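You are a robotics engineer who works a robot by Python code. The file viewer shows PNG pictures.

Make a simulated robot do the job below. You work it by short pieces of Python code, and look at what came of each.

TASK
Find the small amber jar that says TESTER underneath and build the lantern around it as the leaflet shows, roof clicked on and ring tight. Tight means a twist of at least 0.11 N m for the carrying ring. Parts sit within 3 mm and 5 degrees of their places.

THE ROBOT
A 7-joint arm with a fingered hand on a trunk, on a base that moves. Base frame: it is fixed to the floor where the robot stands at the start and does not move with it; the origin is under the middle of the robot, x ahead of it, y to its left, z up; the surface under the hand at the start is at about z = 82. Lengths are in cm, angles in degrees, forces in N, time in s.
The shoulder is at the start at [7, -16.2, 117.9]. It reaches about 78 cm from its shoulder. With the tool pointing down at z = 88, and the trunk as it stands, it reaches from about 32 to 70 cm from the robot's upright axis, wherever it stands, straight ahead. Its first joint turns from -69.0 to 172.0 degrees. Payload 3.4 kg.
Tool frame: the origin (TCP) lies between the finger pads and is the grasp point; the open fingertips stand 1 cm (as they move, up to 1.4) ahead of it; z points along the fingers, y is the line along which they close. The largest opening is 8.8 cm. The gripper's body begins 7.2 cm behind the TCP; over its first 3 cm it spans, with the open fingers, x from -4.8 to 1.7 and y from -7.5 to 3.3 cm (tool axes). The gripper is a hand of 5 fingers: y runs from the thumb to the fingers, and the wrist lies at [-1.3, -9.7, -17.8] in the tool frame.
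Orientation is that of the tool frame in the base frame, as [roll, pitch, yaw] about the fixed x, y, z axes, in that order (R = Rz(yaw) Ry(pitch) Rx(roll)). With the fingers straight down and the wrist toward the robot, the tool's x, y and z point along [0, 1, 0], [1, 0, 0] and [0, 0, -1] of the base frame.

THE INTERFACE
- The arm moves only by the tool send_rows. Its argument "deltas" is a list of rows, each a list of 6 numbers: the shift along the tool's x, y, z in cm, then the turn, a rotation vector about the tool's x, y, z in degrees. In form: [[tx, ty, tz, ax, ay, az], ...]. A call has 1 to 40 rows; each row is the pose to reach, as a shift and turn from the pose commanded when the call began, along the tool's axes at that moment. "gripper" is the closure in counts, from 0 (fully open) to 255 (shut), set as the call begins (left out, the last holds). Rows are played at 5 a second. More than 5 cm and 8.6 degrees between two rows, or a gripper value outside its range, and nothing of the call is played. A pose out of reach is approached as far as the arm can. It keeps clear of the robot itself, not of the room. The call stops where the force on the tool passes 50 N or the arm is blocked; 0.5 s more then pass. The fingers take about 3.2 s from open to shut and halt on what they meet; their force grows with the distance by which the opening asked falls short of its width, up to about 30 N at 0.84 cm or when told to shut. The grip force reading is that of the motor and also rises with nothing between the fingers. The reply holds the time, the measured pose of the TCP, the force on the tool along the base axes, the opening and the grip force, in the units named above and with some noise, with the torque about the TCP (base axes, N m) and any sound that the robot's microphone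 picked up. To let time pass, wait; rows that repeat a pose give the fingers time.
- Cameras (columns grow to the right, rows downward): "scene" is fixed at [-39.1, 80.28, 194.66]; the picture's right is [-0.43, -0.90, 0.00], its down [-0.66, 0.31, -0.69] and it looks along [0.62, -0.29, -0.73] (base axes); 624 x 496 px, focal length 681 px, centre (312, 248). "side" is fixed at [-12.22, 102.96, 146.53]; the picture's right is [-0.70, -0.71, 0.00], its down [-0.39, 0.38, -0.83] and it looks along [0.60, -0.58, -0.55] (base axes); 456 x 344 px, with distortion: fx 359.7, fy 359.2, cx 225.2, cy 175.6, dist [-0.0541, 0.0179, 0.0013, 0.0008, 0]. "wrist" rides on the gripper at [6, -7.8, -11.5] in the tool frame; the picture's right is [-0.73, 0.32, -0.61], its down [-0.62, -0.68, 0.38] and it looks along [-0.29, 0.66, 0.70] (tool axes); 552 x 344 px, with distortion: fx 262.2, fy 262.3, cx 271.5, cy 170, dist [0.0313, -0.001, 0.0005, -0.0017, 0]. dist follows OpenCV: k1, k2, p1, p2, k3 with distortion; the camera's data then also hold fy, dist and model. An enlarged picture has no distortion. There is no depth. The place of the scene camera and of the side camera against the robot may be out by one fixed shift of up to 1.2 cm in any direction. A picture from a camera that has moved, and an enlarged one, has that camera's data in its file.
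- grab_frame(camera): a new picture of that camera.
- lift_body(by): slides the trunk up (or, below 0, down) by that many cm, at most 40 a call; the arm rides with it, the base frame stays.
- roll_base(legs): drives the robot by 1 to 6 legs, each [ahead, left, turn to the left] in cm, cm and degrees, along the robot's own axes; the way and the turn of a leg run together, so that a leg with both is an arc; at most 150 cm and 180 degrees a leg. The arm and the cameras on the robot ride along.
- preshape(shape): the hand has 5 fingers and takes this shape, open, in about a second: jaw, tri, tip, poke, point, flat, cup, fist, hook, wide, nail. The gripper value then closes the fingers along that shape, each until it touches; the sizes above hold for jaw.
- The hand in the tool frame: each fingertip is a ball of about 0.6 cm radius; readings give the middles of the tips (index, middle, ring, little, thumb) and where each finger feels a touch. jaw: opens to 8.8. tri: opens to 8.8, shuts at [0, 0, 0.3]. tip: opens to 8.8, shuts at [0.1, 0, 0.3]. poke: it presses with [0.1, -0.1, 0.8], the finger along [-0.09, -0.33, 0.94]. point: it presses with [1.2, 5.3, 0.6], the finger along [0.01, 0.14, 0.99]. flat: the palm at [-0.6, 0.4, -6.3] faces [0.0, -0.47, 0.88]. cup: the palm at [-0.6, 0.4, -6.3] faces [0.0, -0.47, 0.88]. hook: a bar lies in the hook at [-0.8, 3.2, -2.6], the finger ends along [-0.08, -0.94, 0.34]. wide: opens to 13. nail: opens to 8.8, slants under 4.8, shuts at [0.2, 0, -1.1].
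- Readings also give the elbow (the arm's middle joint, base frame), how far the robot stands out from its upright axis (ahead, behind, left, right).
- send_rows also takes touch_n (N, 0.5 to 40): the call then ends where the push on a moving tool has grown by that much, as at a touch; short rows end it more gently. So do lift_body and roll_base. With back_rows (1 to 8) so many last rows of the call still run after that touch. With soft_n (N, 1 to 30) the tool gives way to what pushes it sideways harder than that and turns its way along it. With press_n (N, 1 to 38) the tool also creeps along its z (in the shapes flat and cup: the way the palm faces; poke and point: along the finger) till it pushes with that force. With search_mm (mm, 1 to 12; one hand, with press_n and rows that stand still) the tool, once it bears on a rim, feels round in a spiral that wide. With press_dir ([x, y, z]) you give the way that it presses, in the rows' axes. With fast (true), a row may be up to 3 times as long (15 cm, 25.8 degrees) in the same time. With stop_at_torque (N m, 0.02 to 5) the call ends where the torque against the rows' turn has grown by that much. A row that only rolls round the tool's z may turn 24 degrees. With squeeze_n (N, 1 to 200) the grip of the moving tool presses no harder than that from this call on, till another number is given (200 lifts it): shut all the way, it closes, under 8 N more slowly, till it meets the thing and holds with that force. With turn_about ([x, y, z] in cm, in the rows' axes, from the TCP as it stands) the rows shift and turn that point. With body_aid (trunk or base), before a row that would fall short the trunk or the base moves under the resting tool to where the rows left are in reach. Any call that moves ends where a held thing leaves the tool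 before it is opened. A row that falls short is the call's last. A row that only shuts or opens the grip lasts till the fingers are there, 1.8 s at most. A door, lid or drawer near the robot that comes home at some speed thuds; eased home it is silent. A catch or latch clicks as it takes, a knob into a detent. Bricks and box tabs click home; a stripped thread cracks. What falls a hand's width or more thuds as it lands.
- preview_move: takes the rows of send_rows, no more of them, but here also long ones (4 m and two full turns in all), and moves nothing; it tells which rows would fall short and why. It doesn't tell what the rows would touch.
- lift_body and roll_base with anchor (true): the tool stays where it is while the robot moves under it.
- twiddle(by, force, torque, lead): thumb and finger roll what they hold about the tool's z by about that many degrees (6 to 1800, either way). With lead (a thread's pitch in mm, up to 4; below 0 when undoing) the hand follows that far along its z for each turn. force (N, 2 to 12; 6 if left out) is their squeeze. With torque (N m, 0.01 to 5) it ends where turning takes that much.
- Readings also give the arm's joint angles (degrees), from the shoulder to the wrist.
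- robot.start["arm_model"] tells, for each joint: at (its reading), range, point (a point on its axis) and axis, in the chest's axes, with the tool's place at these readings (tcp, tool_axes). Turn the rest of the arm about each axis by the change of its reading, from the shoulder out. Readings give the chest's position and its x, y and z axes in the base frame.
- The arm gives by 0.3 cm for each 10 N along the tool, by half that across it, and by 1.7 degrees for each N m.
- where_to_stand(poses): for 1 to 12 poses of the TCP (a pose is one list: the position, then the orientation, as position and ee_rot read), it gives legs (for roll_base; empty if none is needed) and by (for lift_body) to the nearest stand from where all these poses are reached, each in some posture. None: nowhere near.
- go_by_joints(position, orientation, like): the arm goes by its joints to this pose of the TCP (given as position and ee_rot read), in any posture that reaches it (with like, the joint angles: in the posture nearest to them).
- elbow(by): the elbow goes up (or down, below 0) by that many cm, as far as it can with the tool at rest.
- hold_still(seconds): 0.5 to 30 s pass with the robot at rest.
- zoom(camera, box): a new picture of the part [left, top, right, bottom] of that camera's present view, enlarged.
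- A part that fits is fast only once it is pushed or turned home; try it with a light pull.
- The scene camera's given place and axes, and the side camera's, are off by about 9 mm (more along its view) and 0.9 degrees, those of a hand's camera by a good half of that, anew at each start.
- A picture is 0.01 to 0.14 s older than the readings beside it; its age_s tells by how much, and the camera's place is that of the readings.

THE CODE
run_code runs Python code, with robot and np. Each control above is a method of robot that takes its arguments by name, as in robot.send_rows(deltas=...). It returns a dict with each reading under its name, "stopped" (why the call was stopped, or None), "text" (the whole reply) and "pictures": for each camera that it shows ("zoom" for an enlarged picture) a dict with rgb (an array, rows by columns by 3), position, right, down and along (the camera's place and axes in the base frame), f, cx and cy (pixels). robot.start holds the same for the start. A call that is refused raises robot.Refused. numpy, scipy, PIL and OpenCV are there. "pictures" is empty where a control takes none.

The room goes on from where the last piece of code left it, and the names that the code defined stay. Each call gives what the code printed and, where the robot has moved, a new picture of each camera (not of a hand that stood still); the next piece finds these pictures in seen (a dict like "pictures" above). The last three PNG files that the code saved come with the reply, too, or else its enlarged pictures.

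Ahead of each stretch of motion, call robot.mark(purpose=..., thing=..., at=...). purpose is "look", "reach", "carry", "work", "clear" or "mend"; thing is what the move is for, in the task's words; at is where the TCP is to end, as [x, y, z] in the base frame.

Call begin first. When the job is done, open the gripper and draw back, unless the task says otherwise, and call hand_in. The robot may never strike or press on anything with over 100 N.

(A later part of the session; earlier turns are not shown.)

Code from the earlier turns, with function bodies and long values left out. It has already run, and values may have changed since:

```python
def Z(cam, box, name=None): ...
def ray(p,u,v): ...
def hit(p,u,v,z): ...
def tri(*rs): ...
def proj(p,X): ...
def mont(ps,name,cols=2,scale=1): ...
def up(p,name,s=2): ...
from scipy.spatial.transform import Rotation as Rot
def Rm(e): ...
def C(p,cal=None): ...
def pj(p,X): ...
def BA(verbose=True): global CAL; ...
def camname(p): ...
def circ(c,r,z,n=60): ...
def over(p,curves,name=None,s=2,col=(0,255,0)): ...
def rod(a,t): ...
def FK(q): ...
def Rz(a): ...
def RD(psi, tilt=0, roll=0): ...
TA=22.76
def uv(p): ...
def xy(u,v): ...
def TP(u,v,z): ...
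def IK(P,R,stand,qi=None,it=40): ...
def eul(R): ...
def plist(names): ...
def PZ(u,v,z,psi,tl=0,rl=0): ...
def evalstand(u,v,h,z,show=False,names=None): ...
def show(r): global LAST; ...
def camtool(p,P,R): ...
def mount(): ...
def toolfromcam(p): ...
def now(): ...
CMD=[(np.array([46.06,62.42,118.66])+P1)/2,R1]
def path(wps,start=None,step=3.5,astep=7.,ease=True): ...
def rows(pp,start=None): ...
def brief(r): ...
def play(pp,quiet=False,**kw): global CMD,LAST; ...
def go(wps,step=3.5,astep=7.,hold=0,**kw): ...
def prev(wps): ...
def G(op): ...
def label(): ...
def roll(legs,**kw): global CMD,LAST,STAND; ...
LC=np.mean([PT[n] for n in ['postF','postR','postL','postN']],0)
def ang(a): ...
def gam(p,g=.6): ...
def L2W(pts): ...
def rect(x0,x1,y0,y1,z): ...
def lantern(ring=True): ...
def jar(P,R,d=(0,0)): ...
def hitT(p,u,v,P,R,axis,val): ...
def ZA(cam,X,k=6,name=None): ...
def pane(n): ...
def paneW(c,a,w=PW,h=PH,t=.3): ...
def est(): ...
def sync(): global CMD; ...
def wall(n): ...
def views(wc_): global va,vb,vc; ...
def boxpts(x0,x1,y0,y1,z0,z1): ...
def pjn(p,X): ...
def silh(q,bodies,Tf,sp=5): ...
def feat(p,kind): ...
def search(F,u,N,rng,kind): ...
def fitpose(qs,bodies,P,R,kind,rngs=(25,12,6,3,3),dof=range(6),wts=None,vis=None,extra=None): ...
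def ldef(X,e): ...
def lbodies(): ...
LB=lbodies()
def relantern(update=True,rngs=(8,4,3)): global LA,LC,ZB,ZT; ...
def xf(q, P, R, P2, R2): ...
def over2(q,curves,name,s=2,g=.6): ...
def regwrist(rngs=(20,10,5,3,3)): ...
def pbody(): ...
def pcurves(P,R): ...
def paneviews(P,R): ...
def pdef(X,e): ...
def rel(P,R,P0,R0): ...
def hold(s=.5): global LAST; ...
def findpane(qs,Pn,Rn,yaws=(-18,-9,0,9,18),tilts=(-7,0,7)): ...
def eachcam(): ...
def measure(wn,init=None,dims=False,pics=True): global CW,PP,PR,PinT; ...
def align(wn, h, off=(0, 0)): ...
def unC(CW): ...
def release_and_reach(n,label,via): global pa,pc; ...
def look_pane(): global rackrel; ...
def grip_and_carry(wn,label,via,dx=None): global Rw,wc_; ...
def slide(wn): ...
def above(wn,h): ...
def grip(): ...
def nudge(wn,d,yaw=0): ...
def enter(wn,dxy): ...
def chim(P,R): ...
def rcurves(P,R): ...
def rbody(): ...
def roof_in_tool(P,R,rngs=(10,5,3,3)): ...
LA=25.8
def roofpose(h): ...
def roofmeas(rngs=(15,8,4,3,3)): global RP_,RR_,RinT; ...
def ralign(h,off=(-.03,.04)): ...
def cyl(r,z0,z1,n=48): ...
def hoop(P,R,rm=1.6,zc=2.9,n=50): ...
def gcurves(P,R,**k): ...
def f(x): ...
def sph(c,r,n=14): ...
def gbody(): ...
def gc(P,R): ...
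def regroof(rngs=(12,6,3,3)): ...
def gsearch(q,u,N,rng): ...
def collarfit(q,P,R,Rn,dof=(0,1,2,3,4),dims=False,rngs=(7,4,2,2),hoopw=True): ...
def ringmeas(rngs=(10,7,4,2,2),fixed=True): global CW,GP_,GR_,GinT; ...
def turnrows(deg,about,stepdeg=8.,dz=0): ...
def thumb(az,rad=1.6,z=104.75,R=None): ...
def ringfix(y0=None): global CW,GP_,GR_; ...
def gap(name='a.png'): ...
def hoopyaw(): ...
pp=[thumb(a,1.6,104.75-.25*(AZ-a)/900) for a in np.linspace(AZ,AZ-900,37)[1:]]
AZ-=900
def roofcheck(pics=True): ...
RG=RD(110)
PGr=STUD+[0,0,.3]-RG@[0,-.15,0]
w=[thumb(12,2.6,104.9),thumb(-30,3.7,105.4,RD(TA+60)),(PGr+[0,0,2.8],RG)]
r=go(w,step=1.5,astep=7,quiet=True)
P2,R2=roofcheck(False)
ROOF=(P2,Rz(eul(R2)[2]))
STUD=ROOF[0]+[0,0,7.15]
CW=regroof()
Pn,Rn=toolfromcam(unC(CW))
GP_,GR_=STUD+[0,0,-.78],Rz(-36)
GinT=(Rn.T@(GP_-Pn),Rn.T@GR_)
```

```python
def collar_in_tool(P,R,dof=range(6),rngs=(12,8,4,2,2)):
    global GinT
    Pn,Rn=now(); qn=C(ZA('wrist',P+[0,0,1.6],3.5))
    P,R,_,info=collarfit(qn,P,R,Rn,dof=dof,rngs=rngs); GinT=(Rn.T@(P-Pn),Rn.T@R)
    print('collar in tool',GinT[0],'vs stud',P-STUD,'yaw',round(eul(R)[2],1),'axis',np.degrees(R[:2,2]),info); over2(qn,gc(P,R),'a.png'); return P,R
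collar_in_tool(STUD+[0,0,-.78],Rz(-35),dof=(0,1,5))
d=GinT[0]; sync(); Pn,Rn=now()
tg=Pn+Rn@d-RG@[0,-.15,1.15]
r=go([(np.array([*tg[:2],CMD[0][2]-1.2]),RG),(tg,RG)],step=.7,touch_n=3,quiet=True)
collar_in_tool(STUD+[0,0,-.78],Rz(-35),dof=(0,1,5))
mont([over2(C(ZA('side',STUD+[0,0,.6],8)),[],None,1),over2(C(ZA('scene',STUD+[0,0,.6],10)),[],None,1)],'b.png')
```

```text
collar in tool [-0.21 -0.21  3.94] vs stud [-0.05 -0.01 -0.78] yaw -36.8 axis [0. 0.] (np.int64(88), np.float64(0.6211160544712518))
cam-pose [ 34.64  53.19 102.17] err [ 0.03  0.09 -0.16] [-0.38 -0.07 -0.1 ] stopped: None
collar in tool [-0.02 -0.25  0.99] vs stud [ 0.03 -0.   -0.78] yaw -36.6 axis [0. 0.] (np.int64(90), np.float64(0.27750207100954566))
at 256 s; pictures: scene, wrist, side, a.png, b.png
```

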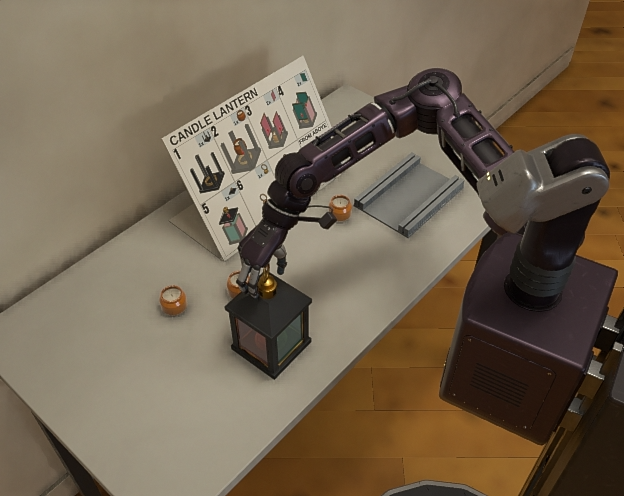

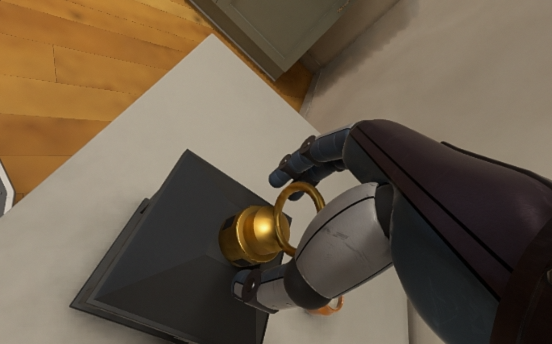

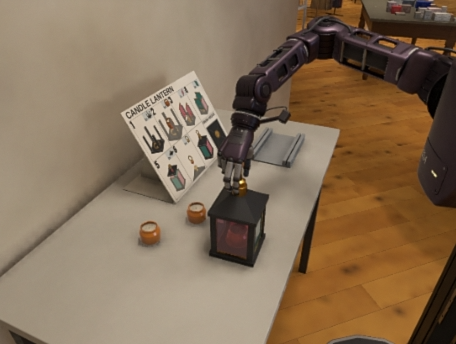

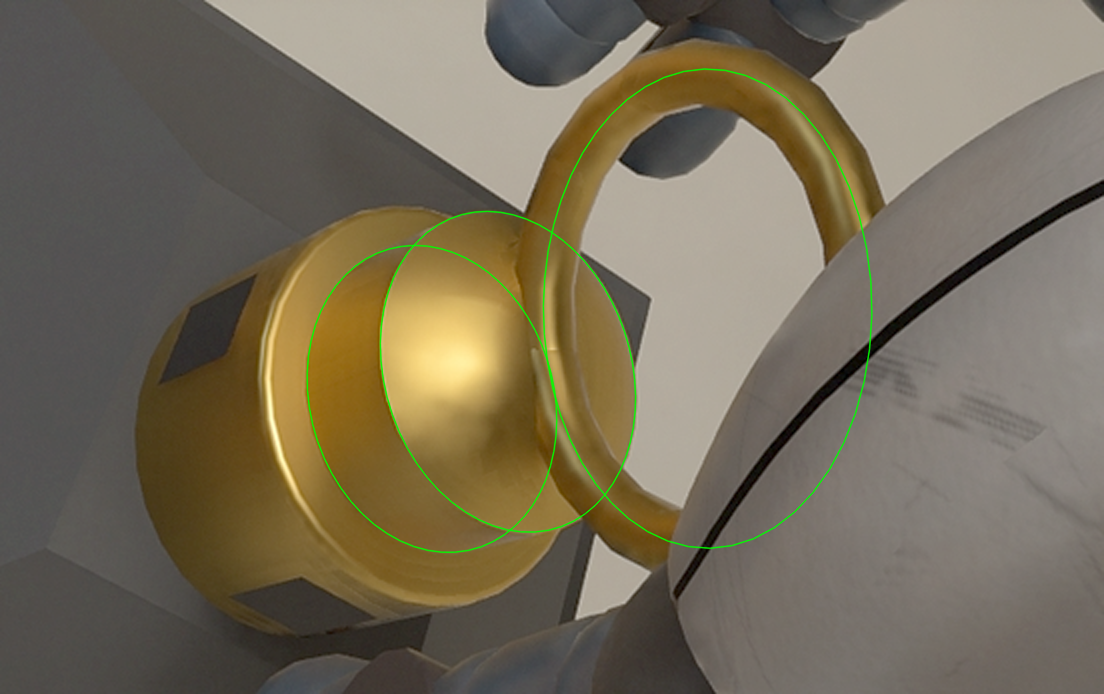

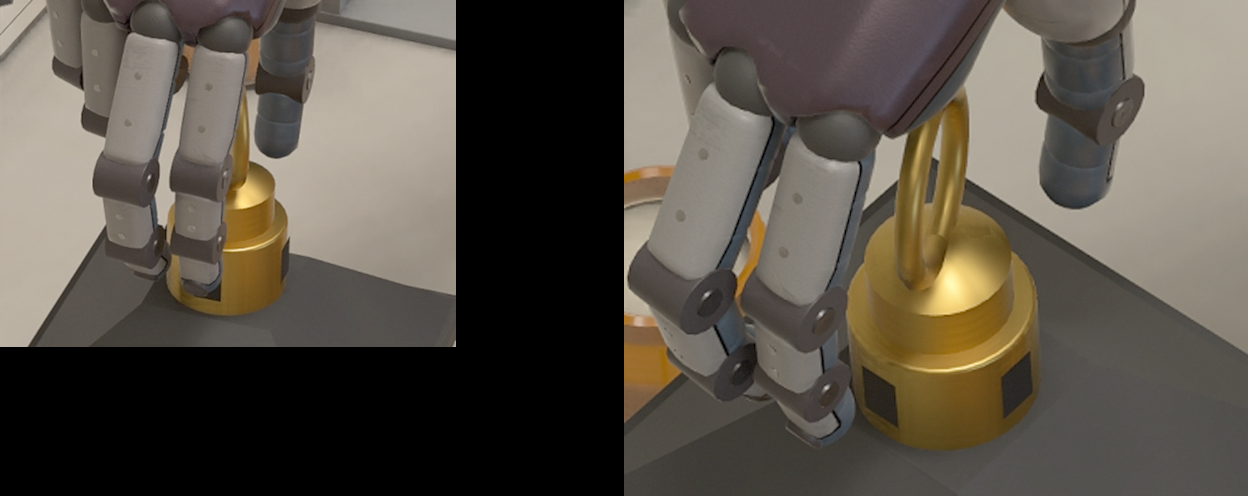

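```python
r=play([(CMD[0]+[0,0,.13]+CMD[1]@[0,-.08,0],CMD[1])]*2,gripper=255,squeeze_n=14)
r=play([tuple(CMD)]*6,press_n=9)
roofcheck(False); collar_in_tool(STUD+[0,0,-.88],Rz(-36),dof=(0,1,2,5));
mont([over2(C(ZA('side',STUD+[0,0,.6],8)),[],None,1),over2(C(ZA('scene',STUD+[0,0,.6],10)),[],None,1)],'b.png')
```

```text
t: 256.5
position: [34.78, 52.96, 102.34]
ee_rot: [-179.6, -0.1, -160.3]
ft_force: [1.1, 1.1, 0.4]
ft_torque: [-0.04, 0.0, -0.01]
opening: 3.67
finger_force: 0.0
fingertips: [[0.77, 2.42, 0.44], [-0.77, 2.39, 0.26], [-2.12, -0.61, -4.62], [-3.09, -0.74, -5.26], [0.09, -2.43, 0.18]]
joint angles: [102.1, 41.4, -113.4, 104.2, 109.5, -38.2, -23.0]
elbow: [38.43, 19.55, 127.65]
joints allow a turn about the tool's z of: [10.0, -70.0]
chest position: [-7.03, 29.39, 123.39]
cam-pose [ 34.61  53.12 102.33] err [-0.03  0.09 -0.13] [-0.32 -0.09 -0.2 ] stopped: None
t: 258.5
position: [34.76, 53.01, 101.89]
ee_rot: [-179.8, 0.1, -160.2]
ft_force: [-1.8, -0.7, 7.8]
mean force: [-0.26, 0.0, 5.96]
ft_torque: [-0.02, 0.0, -0.02]
opening: 1.89
finger_force: 13.6
fingertips: [[0.71, 1.32, 0.3], [-0.74, 1.43, 0.32], [-2.11, -0.61, -5.24], [-3.09, -0.47, -5.86], [0.0, -1.8, 0.16]]
touch: [[0.49, 1.12, 0.37], [-0.68, 0.96, 0.31], -, -, [-0.1, -1.41, 0.22]]
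joint angles: [101.5, 41.3, -113.4, 104.1, 108.9, -37.6, -22.9]
elbow: [38.42, 19.49, 127.43]
joints allow a turn about the tool's z of: [10.0, -80.0]
chest position: [-7.31, 29.38, 123.38]
cam-pose [ 34.51  53.02 102.09] err [-0.13 -0.   -0.37] [-0.02 -0.07 -0.28] stopped: None
roof [-0.08  0.02 -0.66] [-0.3  -0.14 -0.05] [(108, 0.15), (144, 0.17)] (seated was [-0.04 0.08 -0.64] [-0.3 -0.18 -0.46])
base [-0.01  0.02  0.05] [ 0.    0.   -0.12] [(89, 0.06), (131, 0.08)]
collar in tool [-0.04 -0.28  0.86] vs stud [-0.06 -0.19 -0.73] yaw -36.1 axis [0. 0.] (np.int64(91), np.float64(0.2576169845089487))
at 259 s; pictures: scene, wrist, side, a.png, b.png
```

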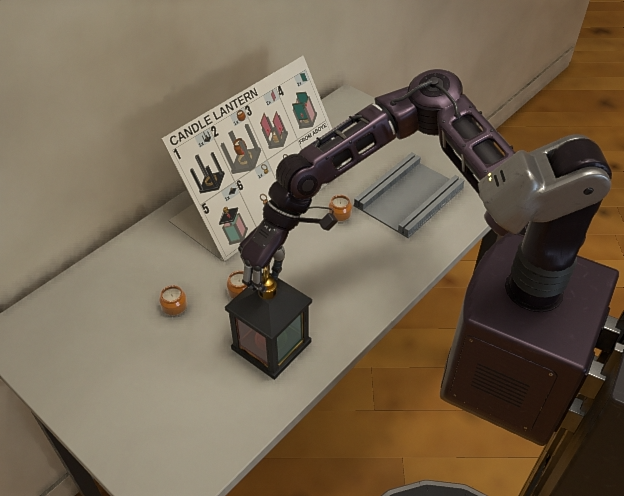

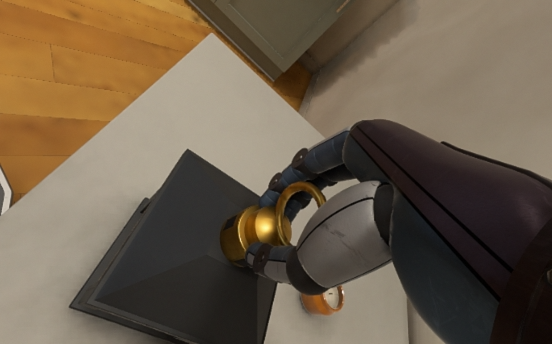

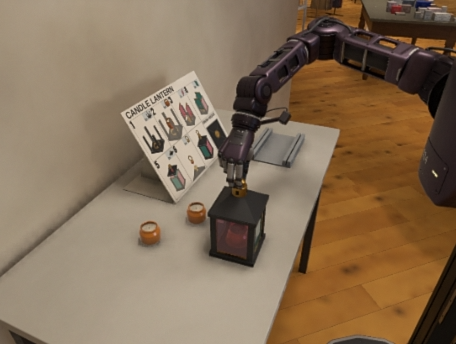

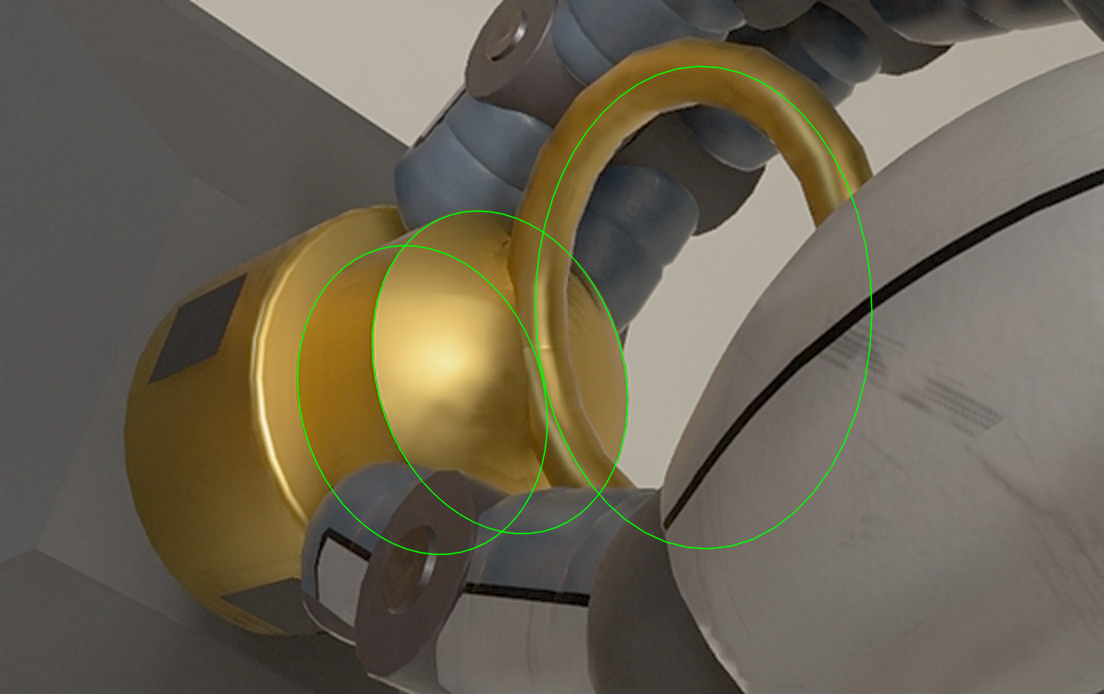

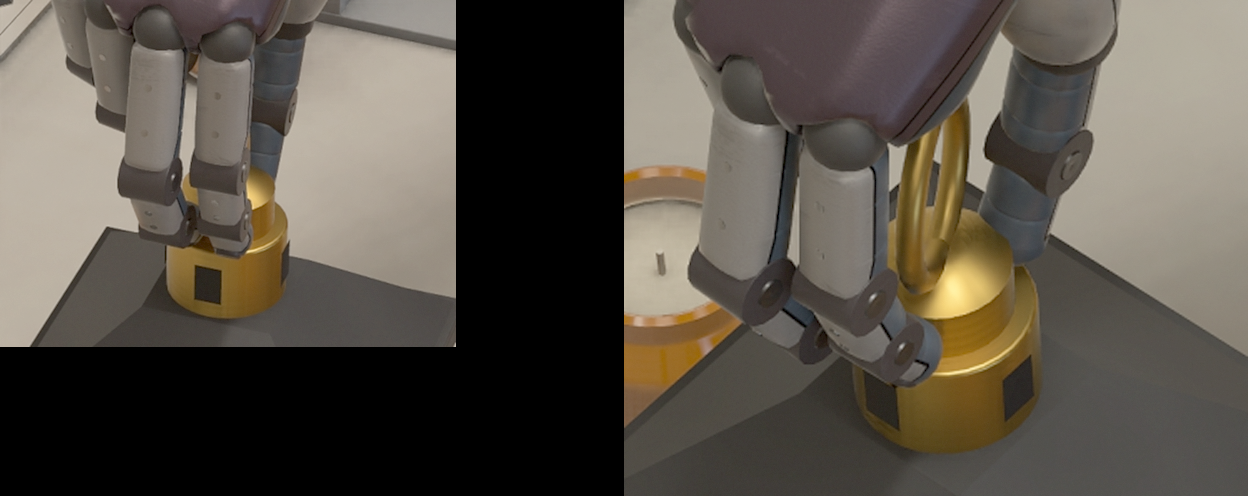

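```python
r=robot.send_rows(deltas=[[0,0,-z,0,0,0] for z in (.25,.5,.68,.8,.8,.8,.8)]); LAST=r; brief(r); sync(); roofcheck(False);
```

```text
t: 260.6
position: [34.77, 53.0, 102.25]
ee_rot: [-179.7, -0.2, -160.2]
ft_force: [0.2, 0.3, 0.5]
mean force: [-0.48, 0.4, -0.13]
ft_torque: [0.01, -0.01, -0.04]
opening: 1.91
finger_force: 9.8
fingertips: [[0.75, 1.44, 0.32], [-0.74, 1.43, 0.32], [-2.08, -0.46, -5.52], [-3.13, -0.38, -5.93], [0.0, -1.8, 0.16]]
touch: [[0.58, 1.04, 0.23], [-0.6, 1.06, 0.25], -, -, [-0.14, -1.41, 0.23]]
joint angles: [101.8, 41.4, -113.0, 104.1, 109.2, -38.4, -22.9]
elbow: [38.5, 19.47, 127.14]
joints allow a turn about the tool's z of: [10.0, -70.0]
chest position: [-7.11, 29.5, 123.34]
roof [-0.01  0.03 -0.52] [-0.36  0.01  0.12] [(114, 0.16), (144, 0.19)] (seated was [-0.04 0.08 -0.64] [-0.3 -0.18 -0.46])
base [-0.01  0.02  0.05] [ 0.    0.   -0.11] [(91, 0.06), (131, 0.07)]
at 261 s; pictures: scene, wrist, side, 1258_zoom.png, 1260_zoom.png, 1262_zoom.png
```

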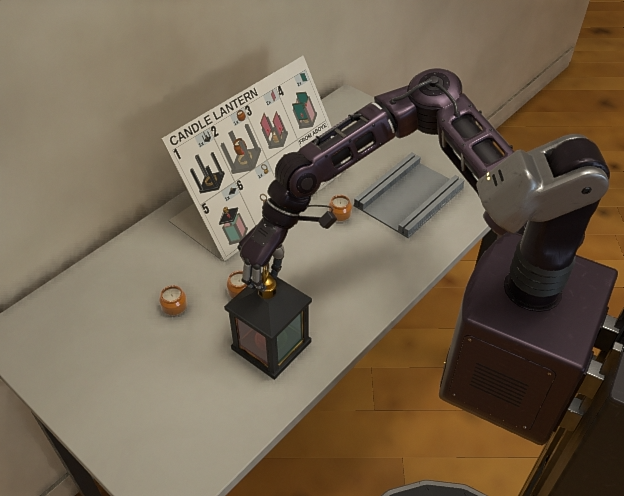

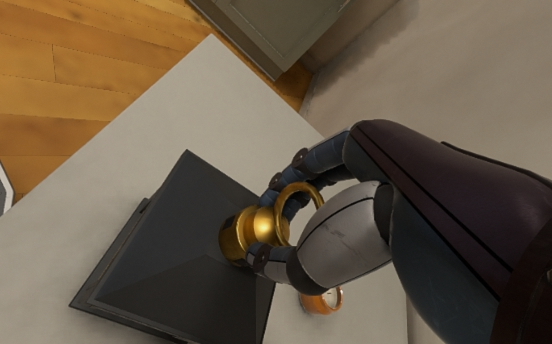

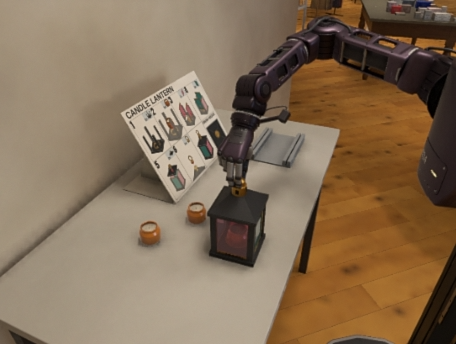

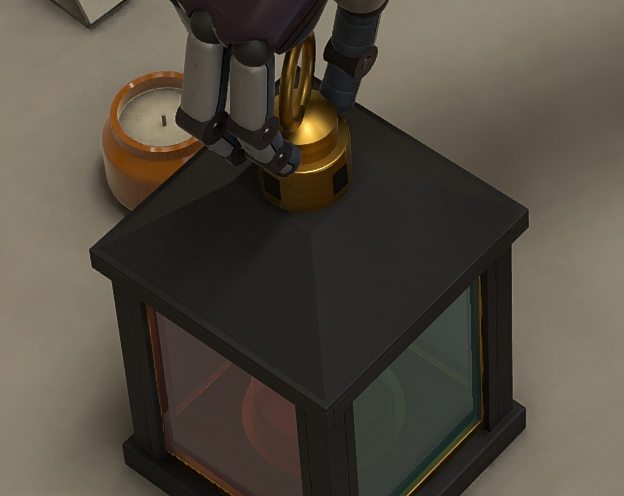

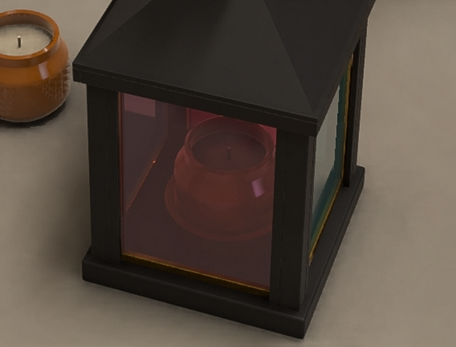

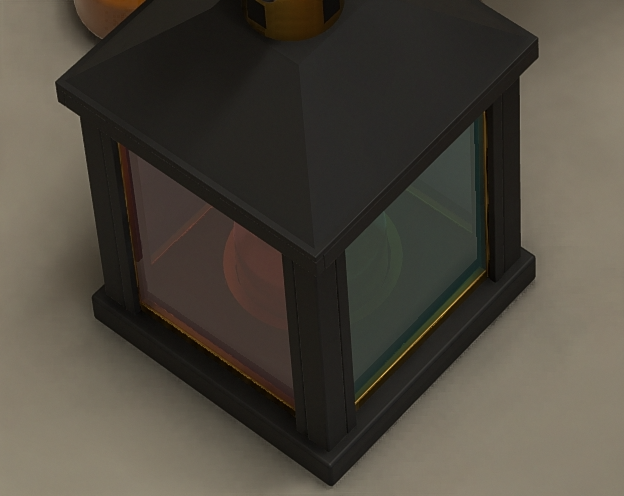

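```python
robot.mark(purpose='mend',thing='roof: lift clear and press home again',at=[*map(float,CMD[0])])
P,R=CMD
r=play([(P+[0,0,z],R) for z in (.15,.4,.8,1.2,1.5,1.6)],gripper=255,squeeze_n=7.5)
def roofnow(h):
    global RP_,RR_
    P=LC+[0,0,h]; qs=[C(ZA('side',P,4.6)),C(ZA('scene',P,5))]
    RP_,RR_,info=fitpose(qs,rbody(),P,Rz(LA),'dark',(15,8,4,3,3)); print('roof',*rel(RP_,RR_,LC,Rz(LA)),info)
    mont([over2(q,rcurves(RP_,RR_)[:2],None,1) for q in qs],'a.png'); return rel(RP_,RR_,LC,Rz(LA))
roofnow(.9)
```

```text
t: 262.2
position: [34.72, 53.12, 103.95]
ee_rot: [-179.7, -0.2, -160.2]
ft_force: [0.4, 0.2, -1.7]
ft_torque: [0.01, -0.01, 0.03]
opening: 1.91
finger_force: 7.1
fingertips: [[0.81, 1.4, 0.43], [-0.74, 1.52, 0.32], [-2.08, -0.46, -5.52], [-3.13, -0.38, -5.93], [0.0, -1.8, 0.16]]
touch: [[0.57, 0.96, 0.28], [-0.63, 1.12, 0.39], -, -, [-0.12, -1.39, 0.21]]
joint angles: [103.4, 41.8, -111.7, 104.6, 110.3, -40.4, -22.4]
elbow: [38.09, 19.04, 128.2]
joints allow a turn about the tool's z of: [10.0, -70.0]
chest position: [-7.1, 29.5, 123.34]
cam-pose [ 34.68  53.02 104.01] err [-0.05 -0.03  0.13] [-0.03 -0.1   0.03] stopped: None
roof [-0.06  0.01  1.16] [-1.22 -0.05  3.18] [(103, 0.27), (155, 0.15)]
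at 262 s; pictures: scene, wrist, side, a.png
```

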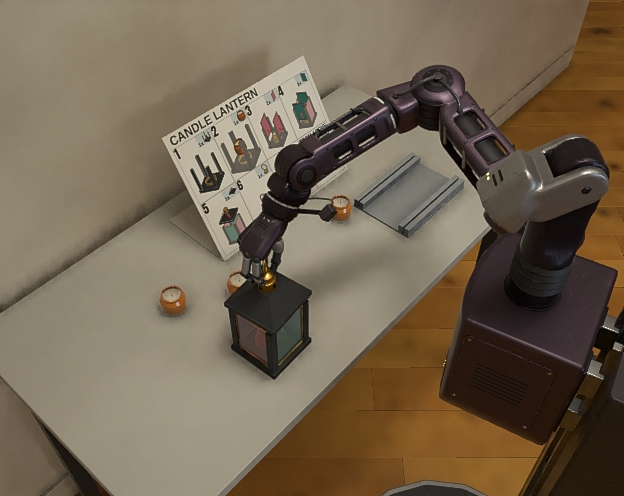

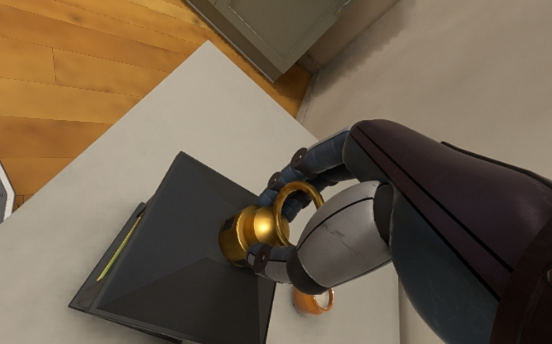

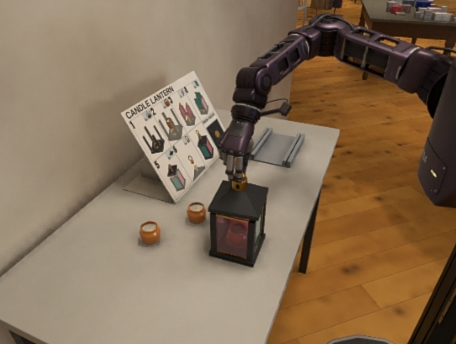

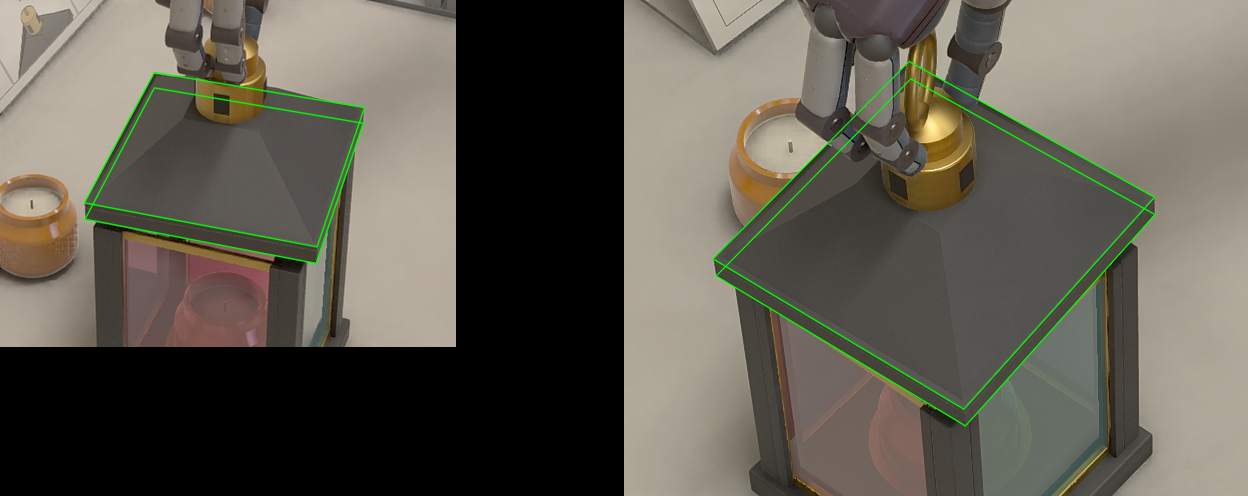

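```python
RT0=Rz(LA)@Rot.from_rotvec(np.radians([-.3,-.15,-.1])).as_matrix()
def ralign(h,off=(-.05,.05)):
    Pn,Rn=now(); D=RT0@RR_.T; Pt=D@(Pn-RP_)+LC+Rz(LA)@[*off,h]
    return CMD[0]+CMD[1]@(Rn.T@(Pt-Pn)),CMD[1]@(Rn.T@D@Rn)
go([ralign(.25)],step=.3,astep=1,quiet=True); roofnow(.25)
```

```text
cam-pose [ 34.61  53.05 103.02] err [-0.15  0.07  0.05] [ 0.17 -0.06 -0.13] stopped: None
roof [-0.01  0.06  0.24] [-0.17 -0.66 -0.12] [(115, 0.41), (155, 0.19)]
at 264 s; pictures: scene, wrist, side, a.png
```

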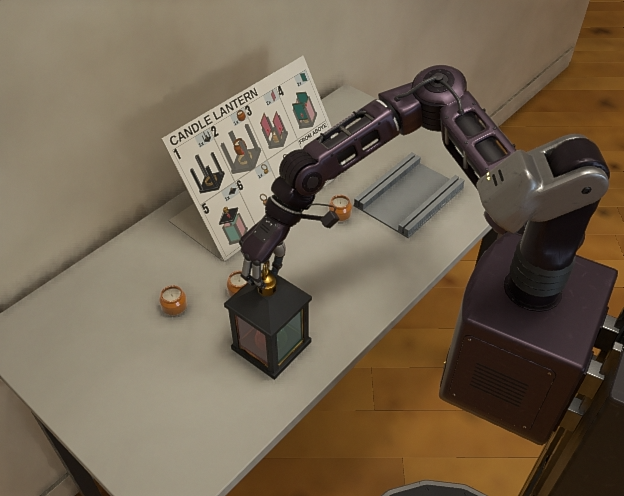

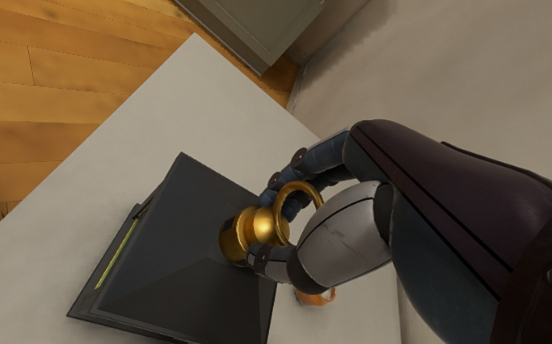

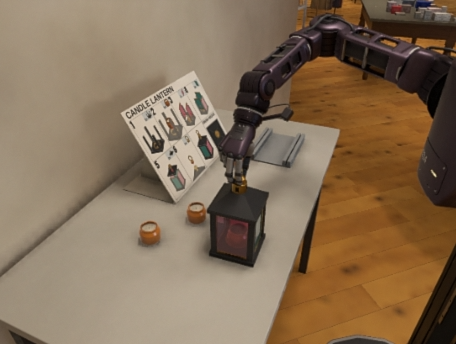

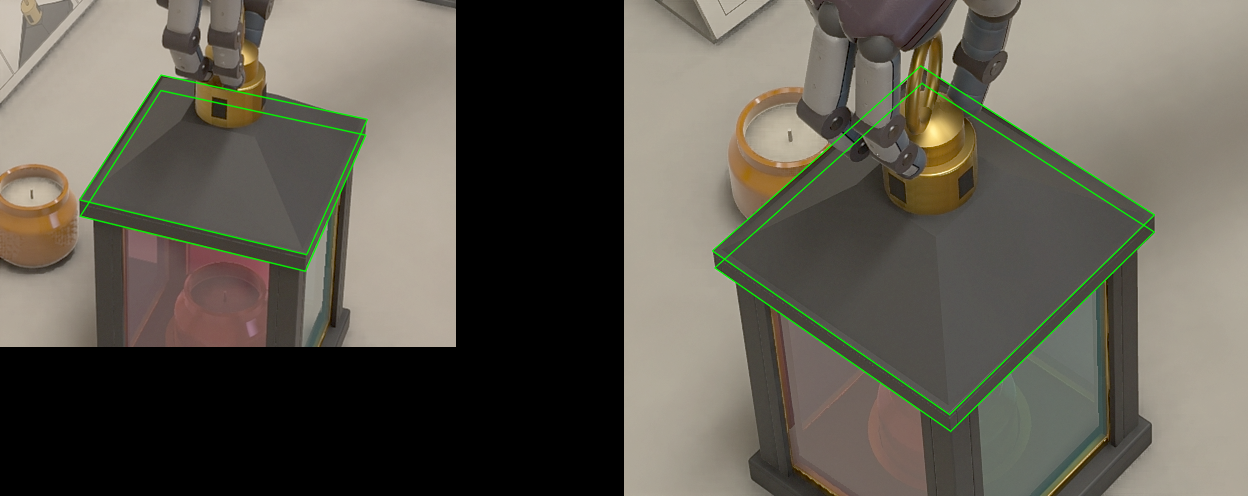

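```python
P,R=CMD; dP=Rz(LA)@[-.03,0,0]
r=play([(P+dP+[0,0,-z],R) for z in (.12,.28,.45,.65,.85,1.0,1.15,1.3,1.4)],touch_n=6); roofnow(-.6)
collar_in_tool(STUD+[0,0,-.88],Rz(-36),dof=(0,1,2,5));
```

```text
t: 266.1
position: [34.62, 53.05, 101.98]
ee_rot: [179.1, 0.0, -163.7]
ft_force: [-0.8, 1.0, -0.4]
ft_torque: [0.0, -0.01, 0.02]
opening: 1.99
finger_force: 7.6
fingertips: [[0.7, 1.38, 0.34], [-0.74, 1.52, 0.32], [-2.08, -0.46, -5.52], [-3.13, -0.38, -5.93], [0.0, -1.8, 0.16]]
touch: [[0.54, 0.97, 0.35], [-0.6, 1.16, 0.35], -, -, [-0.08, -1.43, 0.2]]
joint angles: [101.9, 42.4, -113.8, 106.1, 105.0, -35.8, -16.7]
elbow: [38.63, 18.81, 127.22]
joints allow a turn about the tool's z of: [10.0, -80.0]
chest position: [-7.15, 29.48, 123.34]
stopped in row 9: the force on the tool changed by as much as was asked; the commanded pose now lies on the row's line, as far along as the tool got
cam-pose [ 34.6   52.88 102.03] err [-0.14 -0.08  0.47] [ 0.15 -0.03 -0.04] stopped: stopped in row 9: the force on the tool changed by as much as was asked; the commanded pose now lies on the row's line, as far along as the tool got
roof [-0.09  0.02 -0.67] [-0.31 -0.12 -0.25] [(104, 0.1), (146, 0.16)]
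collar in tool [-0.02 -0.22  0.98] vs stud [-0.03 -0.28 -0.91] yaw -36.6 axis [0. 0.] (np.int64(90), np.float64(0.23645149561797074))
at 266 s; pictures: scene, wrist, side, a.png
```

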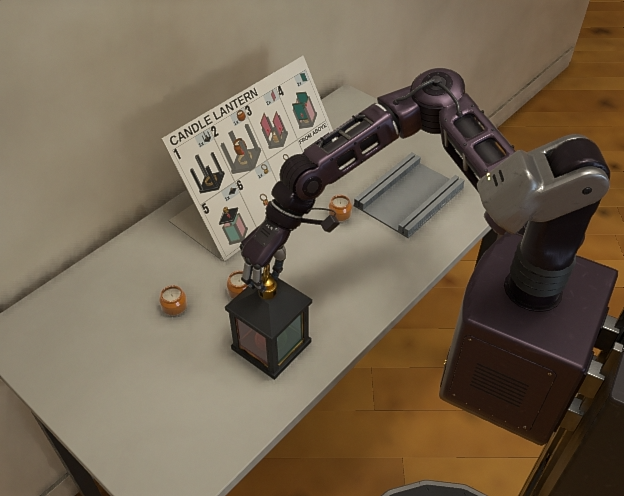

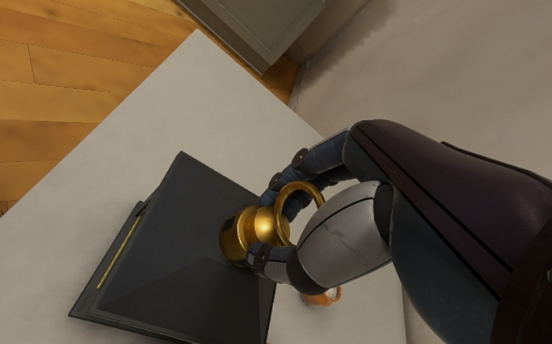

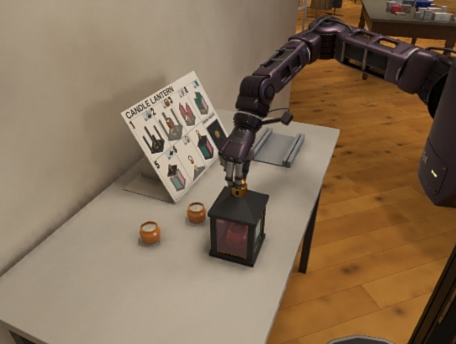

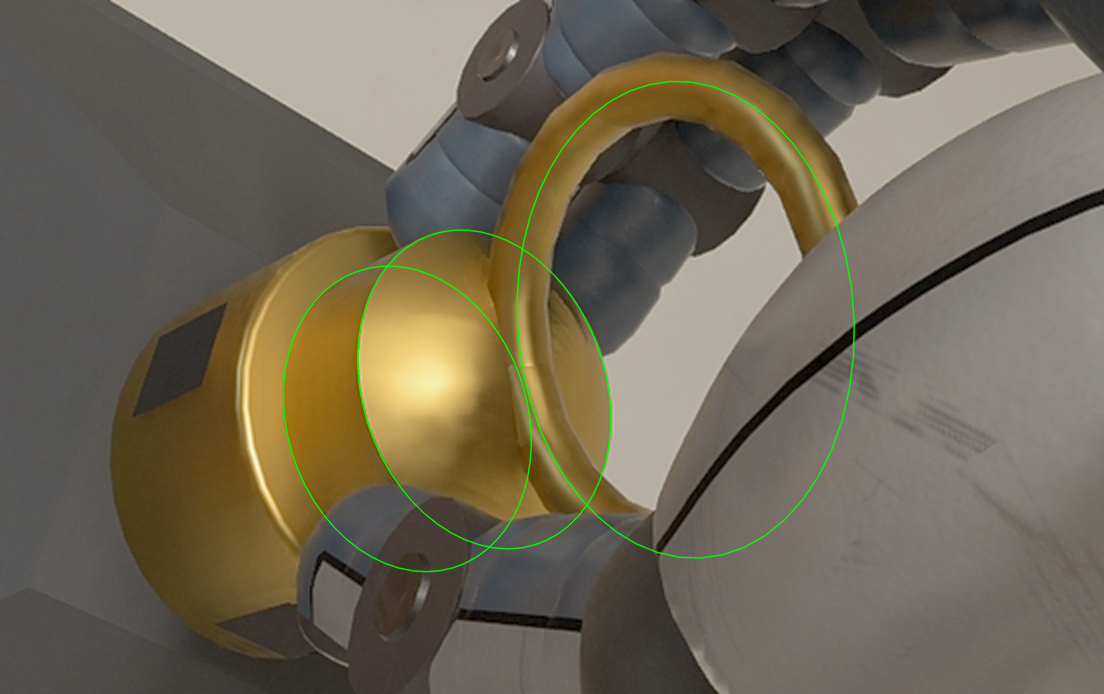

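```python
r=play([tuple(CMD)]*7,gripper=255,squeeze_n=14,press_n=14); roofnow(-.6)
r=robot.send_rows(deltas=[[0,0,-z,0,0,0] for z in (.3,.6,.85,1.05,1.15,1.15,1.15,1.15)]); LAST=r; brief(r); sync(); roofnow(-.6)
```

```text
t: 267.7
position: [34.65, 52.98, 101.9]
ee_rot: [178.8, 0.1, -163.6]
ft_force: [0.1, 0.3, 11.6]
mean force: [-0.47, -0.44, 9.22]
ft_torque: [0.05, 0.03, 0.0]
opening: 1.78
finger_force: 14.3
fingertips: [[0.65, 1.27, 0.25], [-0.65, 1.38, 0.29], [-2.22, -0.39, -5.51], [-3.13, -0.38, -5.93], [0.0, -1.8, 0.16]]
touch: [[0.4, 1.15, 0.5], [-0.77, 1.18, 0.37], -, -, [-0.13, -1.42, 0.14]]
joint angles: [101.3, 42.3, -113.5, 105.7, 105.1, -35.5, -17.2]
elbow: [38.37, 18.67, 127.1]
joints allow a turn about the tool's z of: [10.0, -80.0]
chest position: [-7.15, 29.34, 123.28]
heard: snap
cam-pose [ 34.56  53.17 102.06] err [-0.04  0.29  0.03] [0.5  0.02 0.09] stopped: None
roof [-0.04  0.07 -0.64] [-0.3  -0.12 -0.26] [(109, 0.13), (148, 0.16)]
t: 269.4
position: [34.56, 52.98, 102.13]
ee_rot: [179.3, -0.4, -163.6]
ft_force: [-1.5, 3.5, -6.6]
mean force: [-1.53, 2.84, -6.4]
ft_torque: [0.01, 0.06, 0.01]
opening: 1.62
finger_force: 13.9
fingertips: [[0.7, 1.45, 0.41], [-0.61, 1.46, 0.43], [-2.22, -0.39, -5.51], [-3.13, -0.38, -5.93], [0.01, -1.69, 0.2]]
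touch: [[0.46, 1.11, 0.38], [-0.55, 1.22, 0.39], -, -, [-0.09, -1.33, 0.09]]
joint angles: [101.8, 42.7, -113.2, 106.2, 105.2, -36.5, -16.8]
elbow: [37.96, 18.9, 127.48]
joints allow a turn about the tool's z of: [10.0, -80.0]
chest position: [-7.13, 29.57, 123.33]
roof [-0.04  0.07 -0.65] [-0.29 -0.11 -0.26] [(111, 0.13), (150, 0.17)]
at 269 s; pictures: scene, wrist, side, a.png
```

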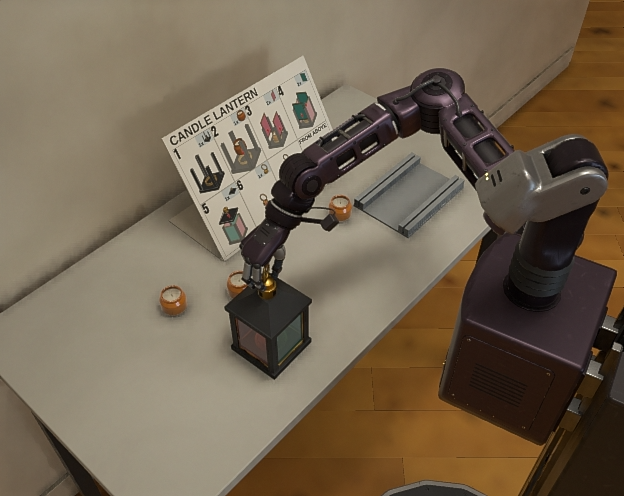

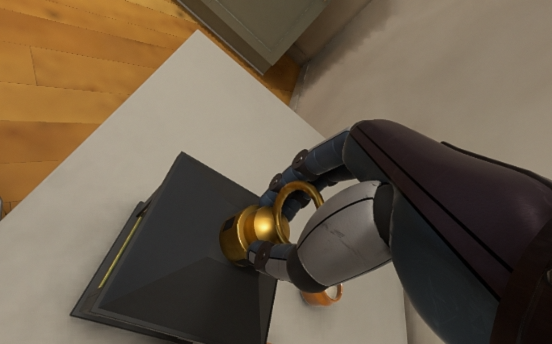

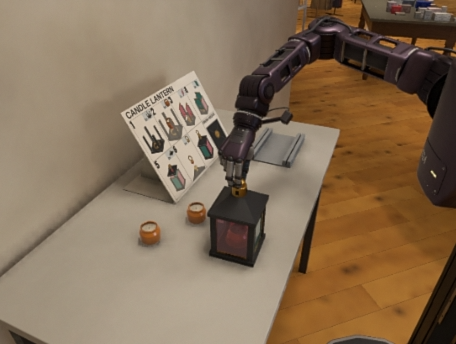

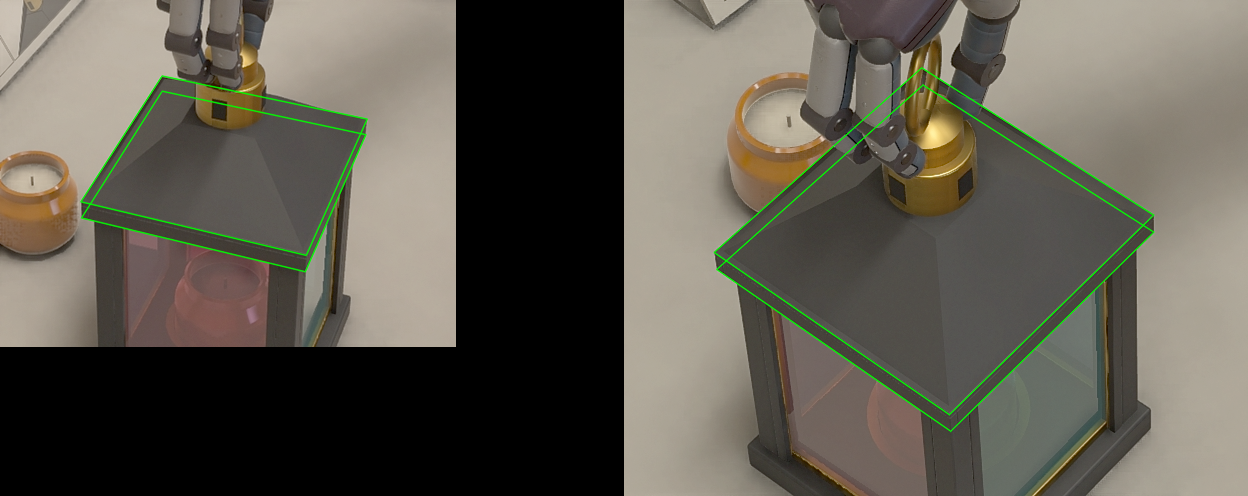

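```python
ROOF=(RP_.copy(),Rz(eul(RR_)[2])); STUD=ROOF[0]+[0,0,7.15]
robot.mark(purpose='work',thing='tighten the carrying ring',at=[*map(float,CMD[0])])
P,R=CMD
r=play([(P+[-.06,.11,-.33],R)]*4)
Pc,Rc=collar_in_tool(STUD+[0,0,-.78],Rz(-36),dof=(0,1,2,5))
```

```text
t: 270.3
position: [34.68, 53.07, 102.13]
ee_rot: [179.3, -0.2, -163.6]
ft_force: [1.1, -1.5, 1.5]
mean force: [0.22, -0.11, 0.27]
ft_torque: [0.0, 0.01, -0.01]
opening: 1.66
finger_force: 13.8
fingertips: [[0.54, 1.32, 0.49], [-0.64, 1.37, 0.27], [-2.22, -0.39, -5.51], [-3.13, -0.38, -5.93], [0.01, -1.69, 0.2]]
touch: [[0.48, 1.04, 0.38], [-0.63, 1.02, 0.28], -, -, [-0.11, -1.39, 0.24]]
joint angles: [101.7, 42.3, -113.2, 106.0, 105.0, -36.4, -16.5]
elbow: [38.09, 18.66, 127.34]
joints allow a turn about the tool's z of: [10.0, -80.0]
chest position: [-7.24, 29.41, 123.43]
heard: pop
cam-pose [ 34.57  53.06 102.2 ] err [ 0.07 -0.05  0.34] [ 0.08 -0.19  0.01] stopped: None
collar in tool [-0.07 -0.25  0.96] vs stud [-0.04 -0.15 -0.62] yaw -35.9 axis [0. 0.] (np.int64(89), np.float64(0.23865103570552298))
at 270 s; pictures: scene, wrist, side, a.png
```

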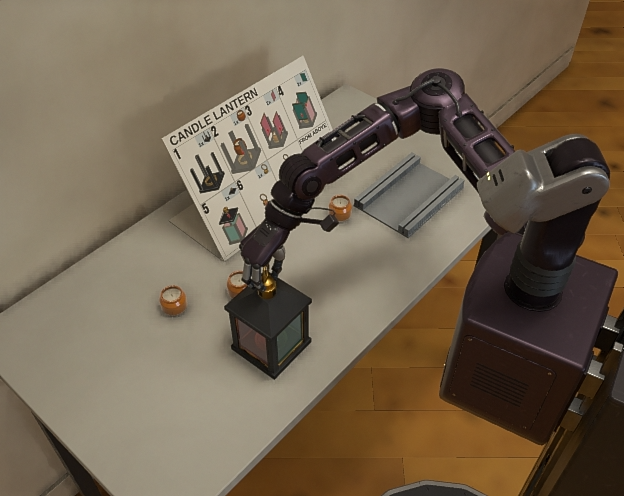

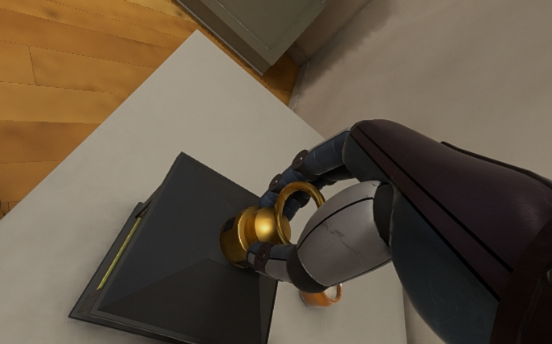

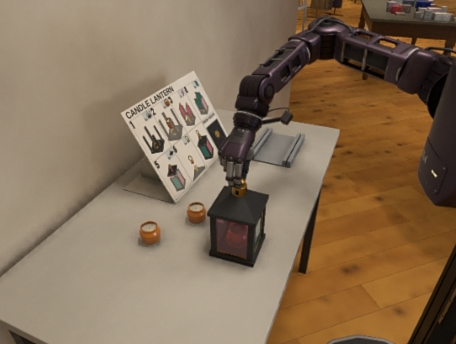

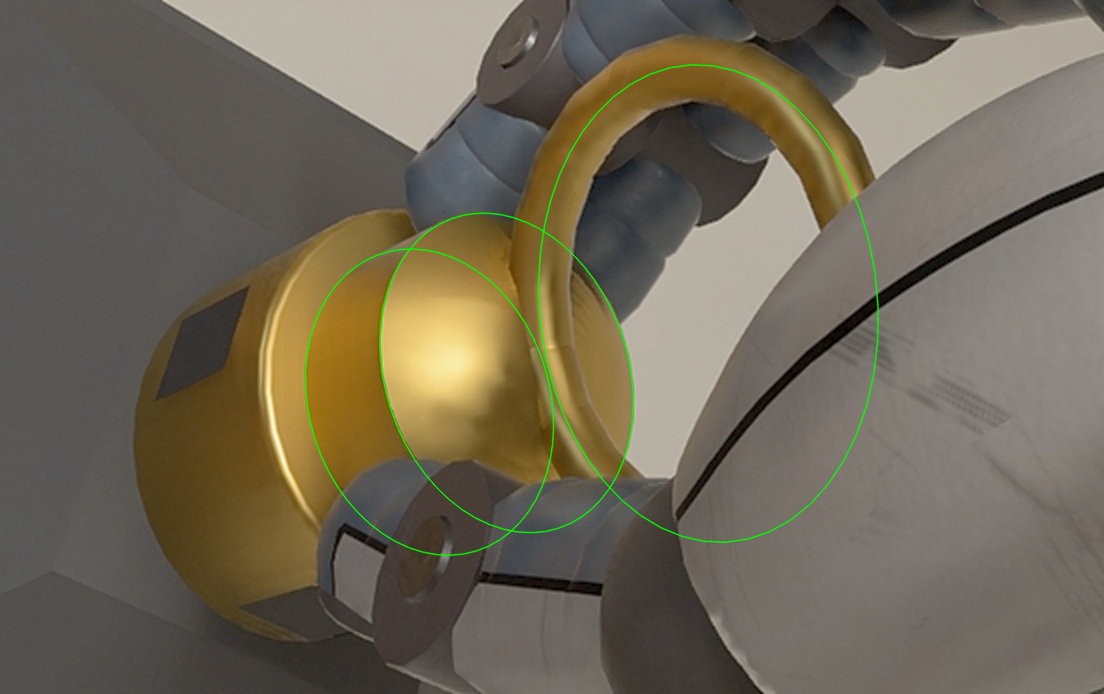

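```python
roofnow(-.55); sync()
robot.mark(purpose='mend',thing='roof: lift clear and press home again',at=[*map(float,CMD[0])])
P,R=CMD
r=play([(P+[0,0,z],R) for z in (.1,.3,.7,1.1,1.45,1.6)],gripper=255,squeeze_n=7.5)
roofnow(1.)
go([ralign(.25,(-.04,.07))],step=.3,astep=1,quiet=True); roofnow(.25)
```

```text
roof [-0.03  0.09 -0.54] [-0.38 -0.19 -0.23] [(117, 0.16), (151, 0.17)]
t: 271.8
position: [34.66, 53.1, 103.58]
ee_rot: [179.3, -0.2, -163.6]
ft_force: [-0.6, -0.8, -1.0]
ft_torque: [-0.01, -0.02, -0.05]
opening: 1.63
finger_force: 7.2
fingertips: [[0.73, 1.3, 0.44], [-0.72, 1.45, 0.38], [-2.22, -0.39, -5.51], [-3.13, -0.38, -5.93], [-0.02, -1.81, 0.3]]
touch: [[0.56, 0.95, 0.44], [-0.54, 1.13, 0.44], -, -, [-0.1, -1.37, 0.18]]
joint angles: [103.1, 42.8, -111.9, 106.4, 106.2, -38.3, -16.3]
elbow: [38.27, 18.6, 127.93]
joints allow a turn about the tool's z of: [10.0, -70.0]
chest position: [-7.23, 29.44, 123.42]
cam-pose [ 34.43  53.   103.69] err [-0.2  -0.06 -0.08] [0.01 0.16 0.06] stopped: None
roof [-0.31 -0.01  0.86] [-0.82  2.18  0.27] [(111, 0.4), (157, 0.09)]
cam-pose [ 34.62  53.05 103.21] err [ 0.02 -0.01  0.05] [-0.    0.09 -0.06] stopped: None
roof [-0.17  0.1   0.34] [0.15 0.48 0.2 ] [(120, 0.33), (152, 0.16)]
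at 273 s; pictures: scene, wrist, side, a.png
```

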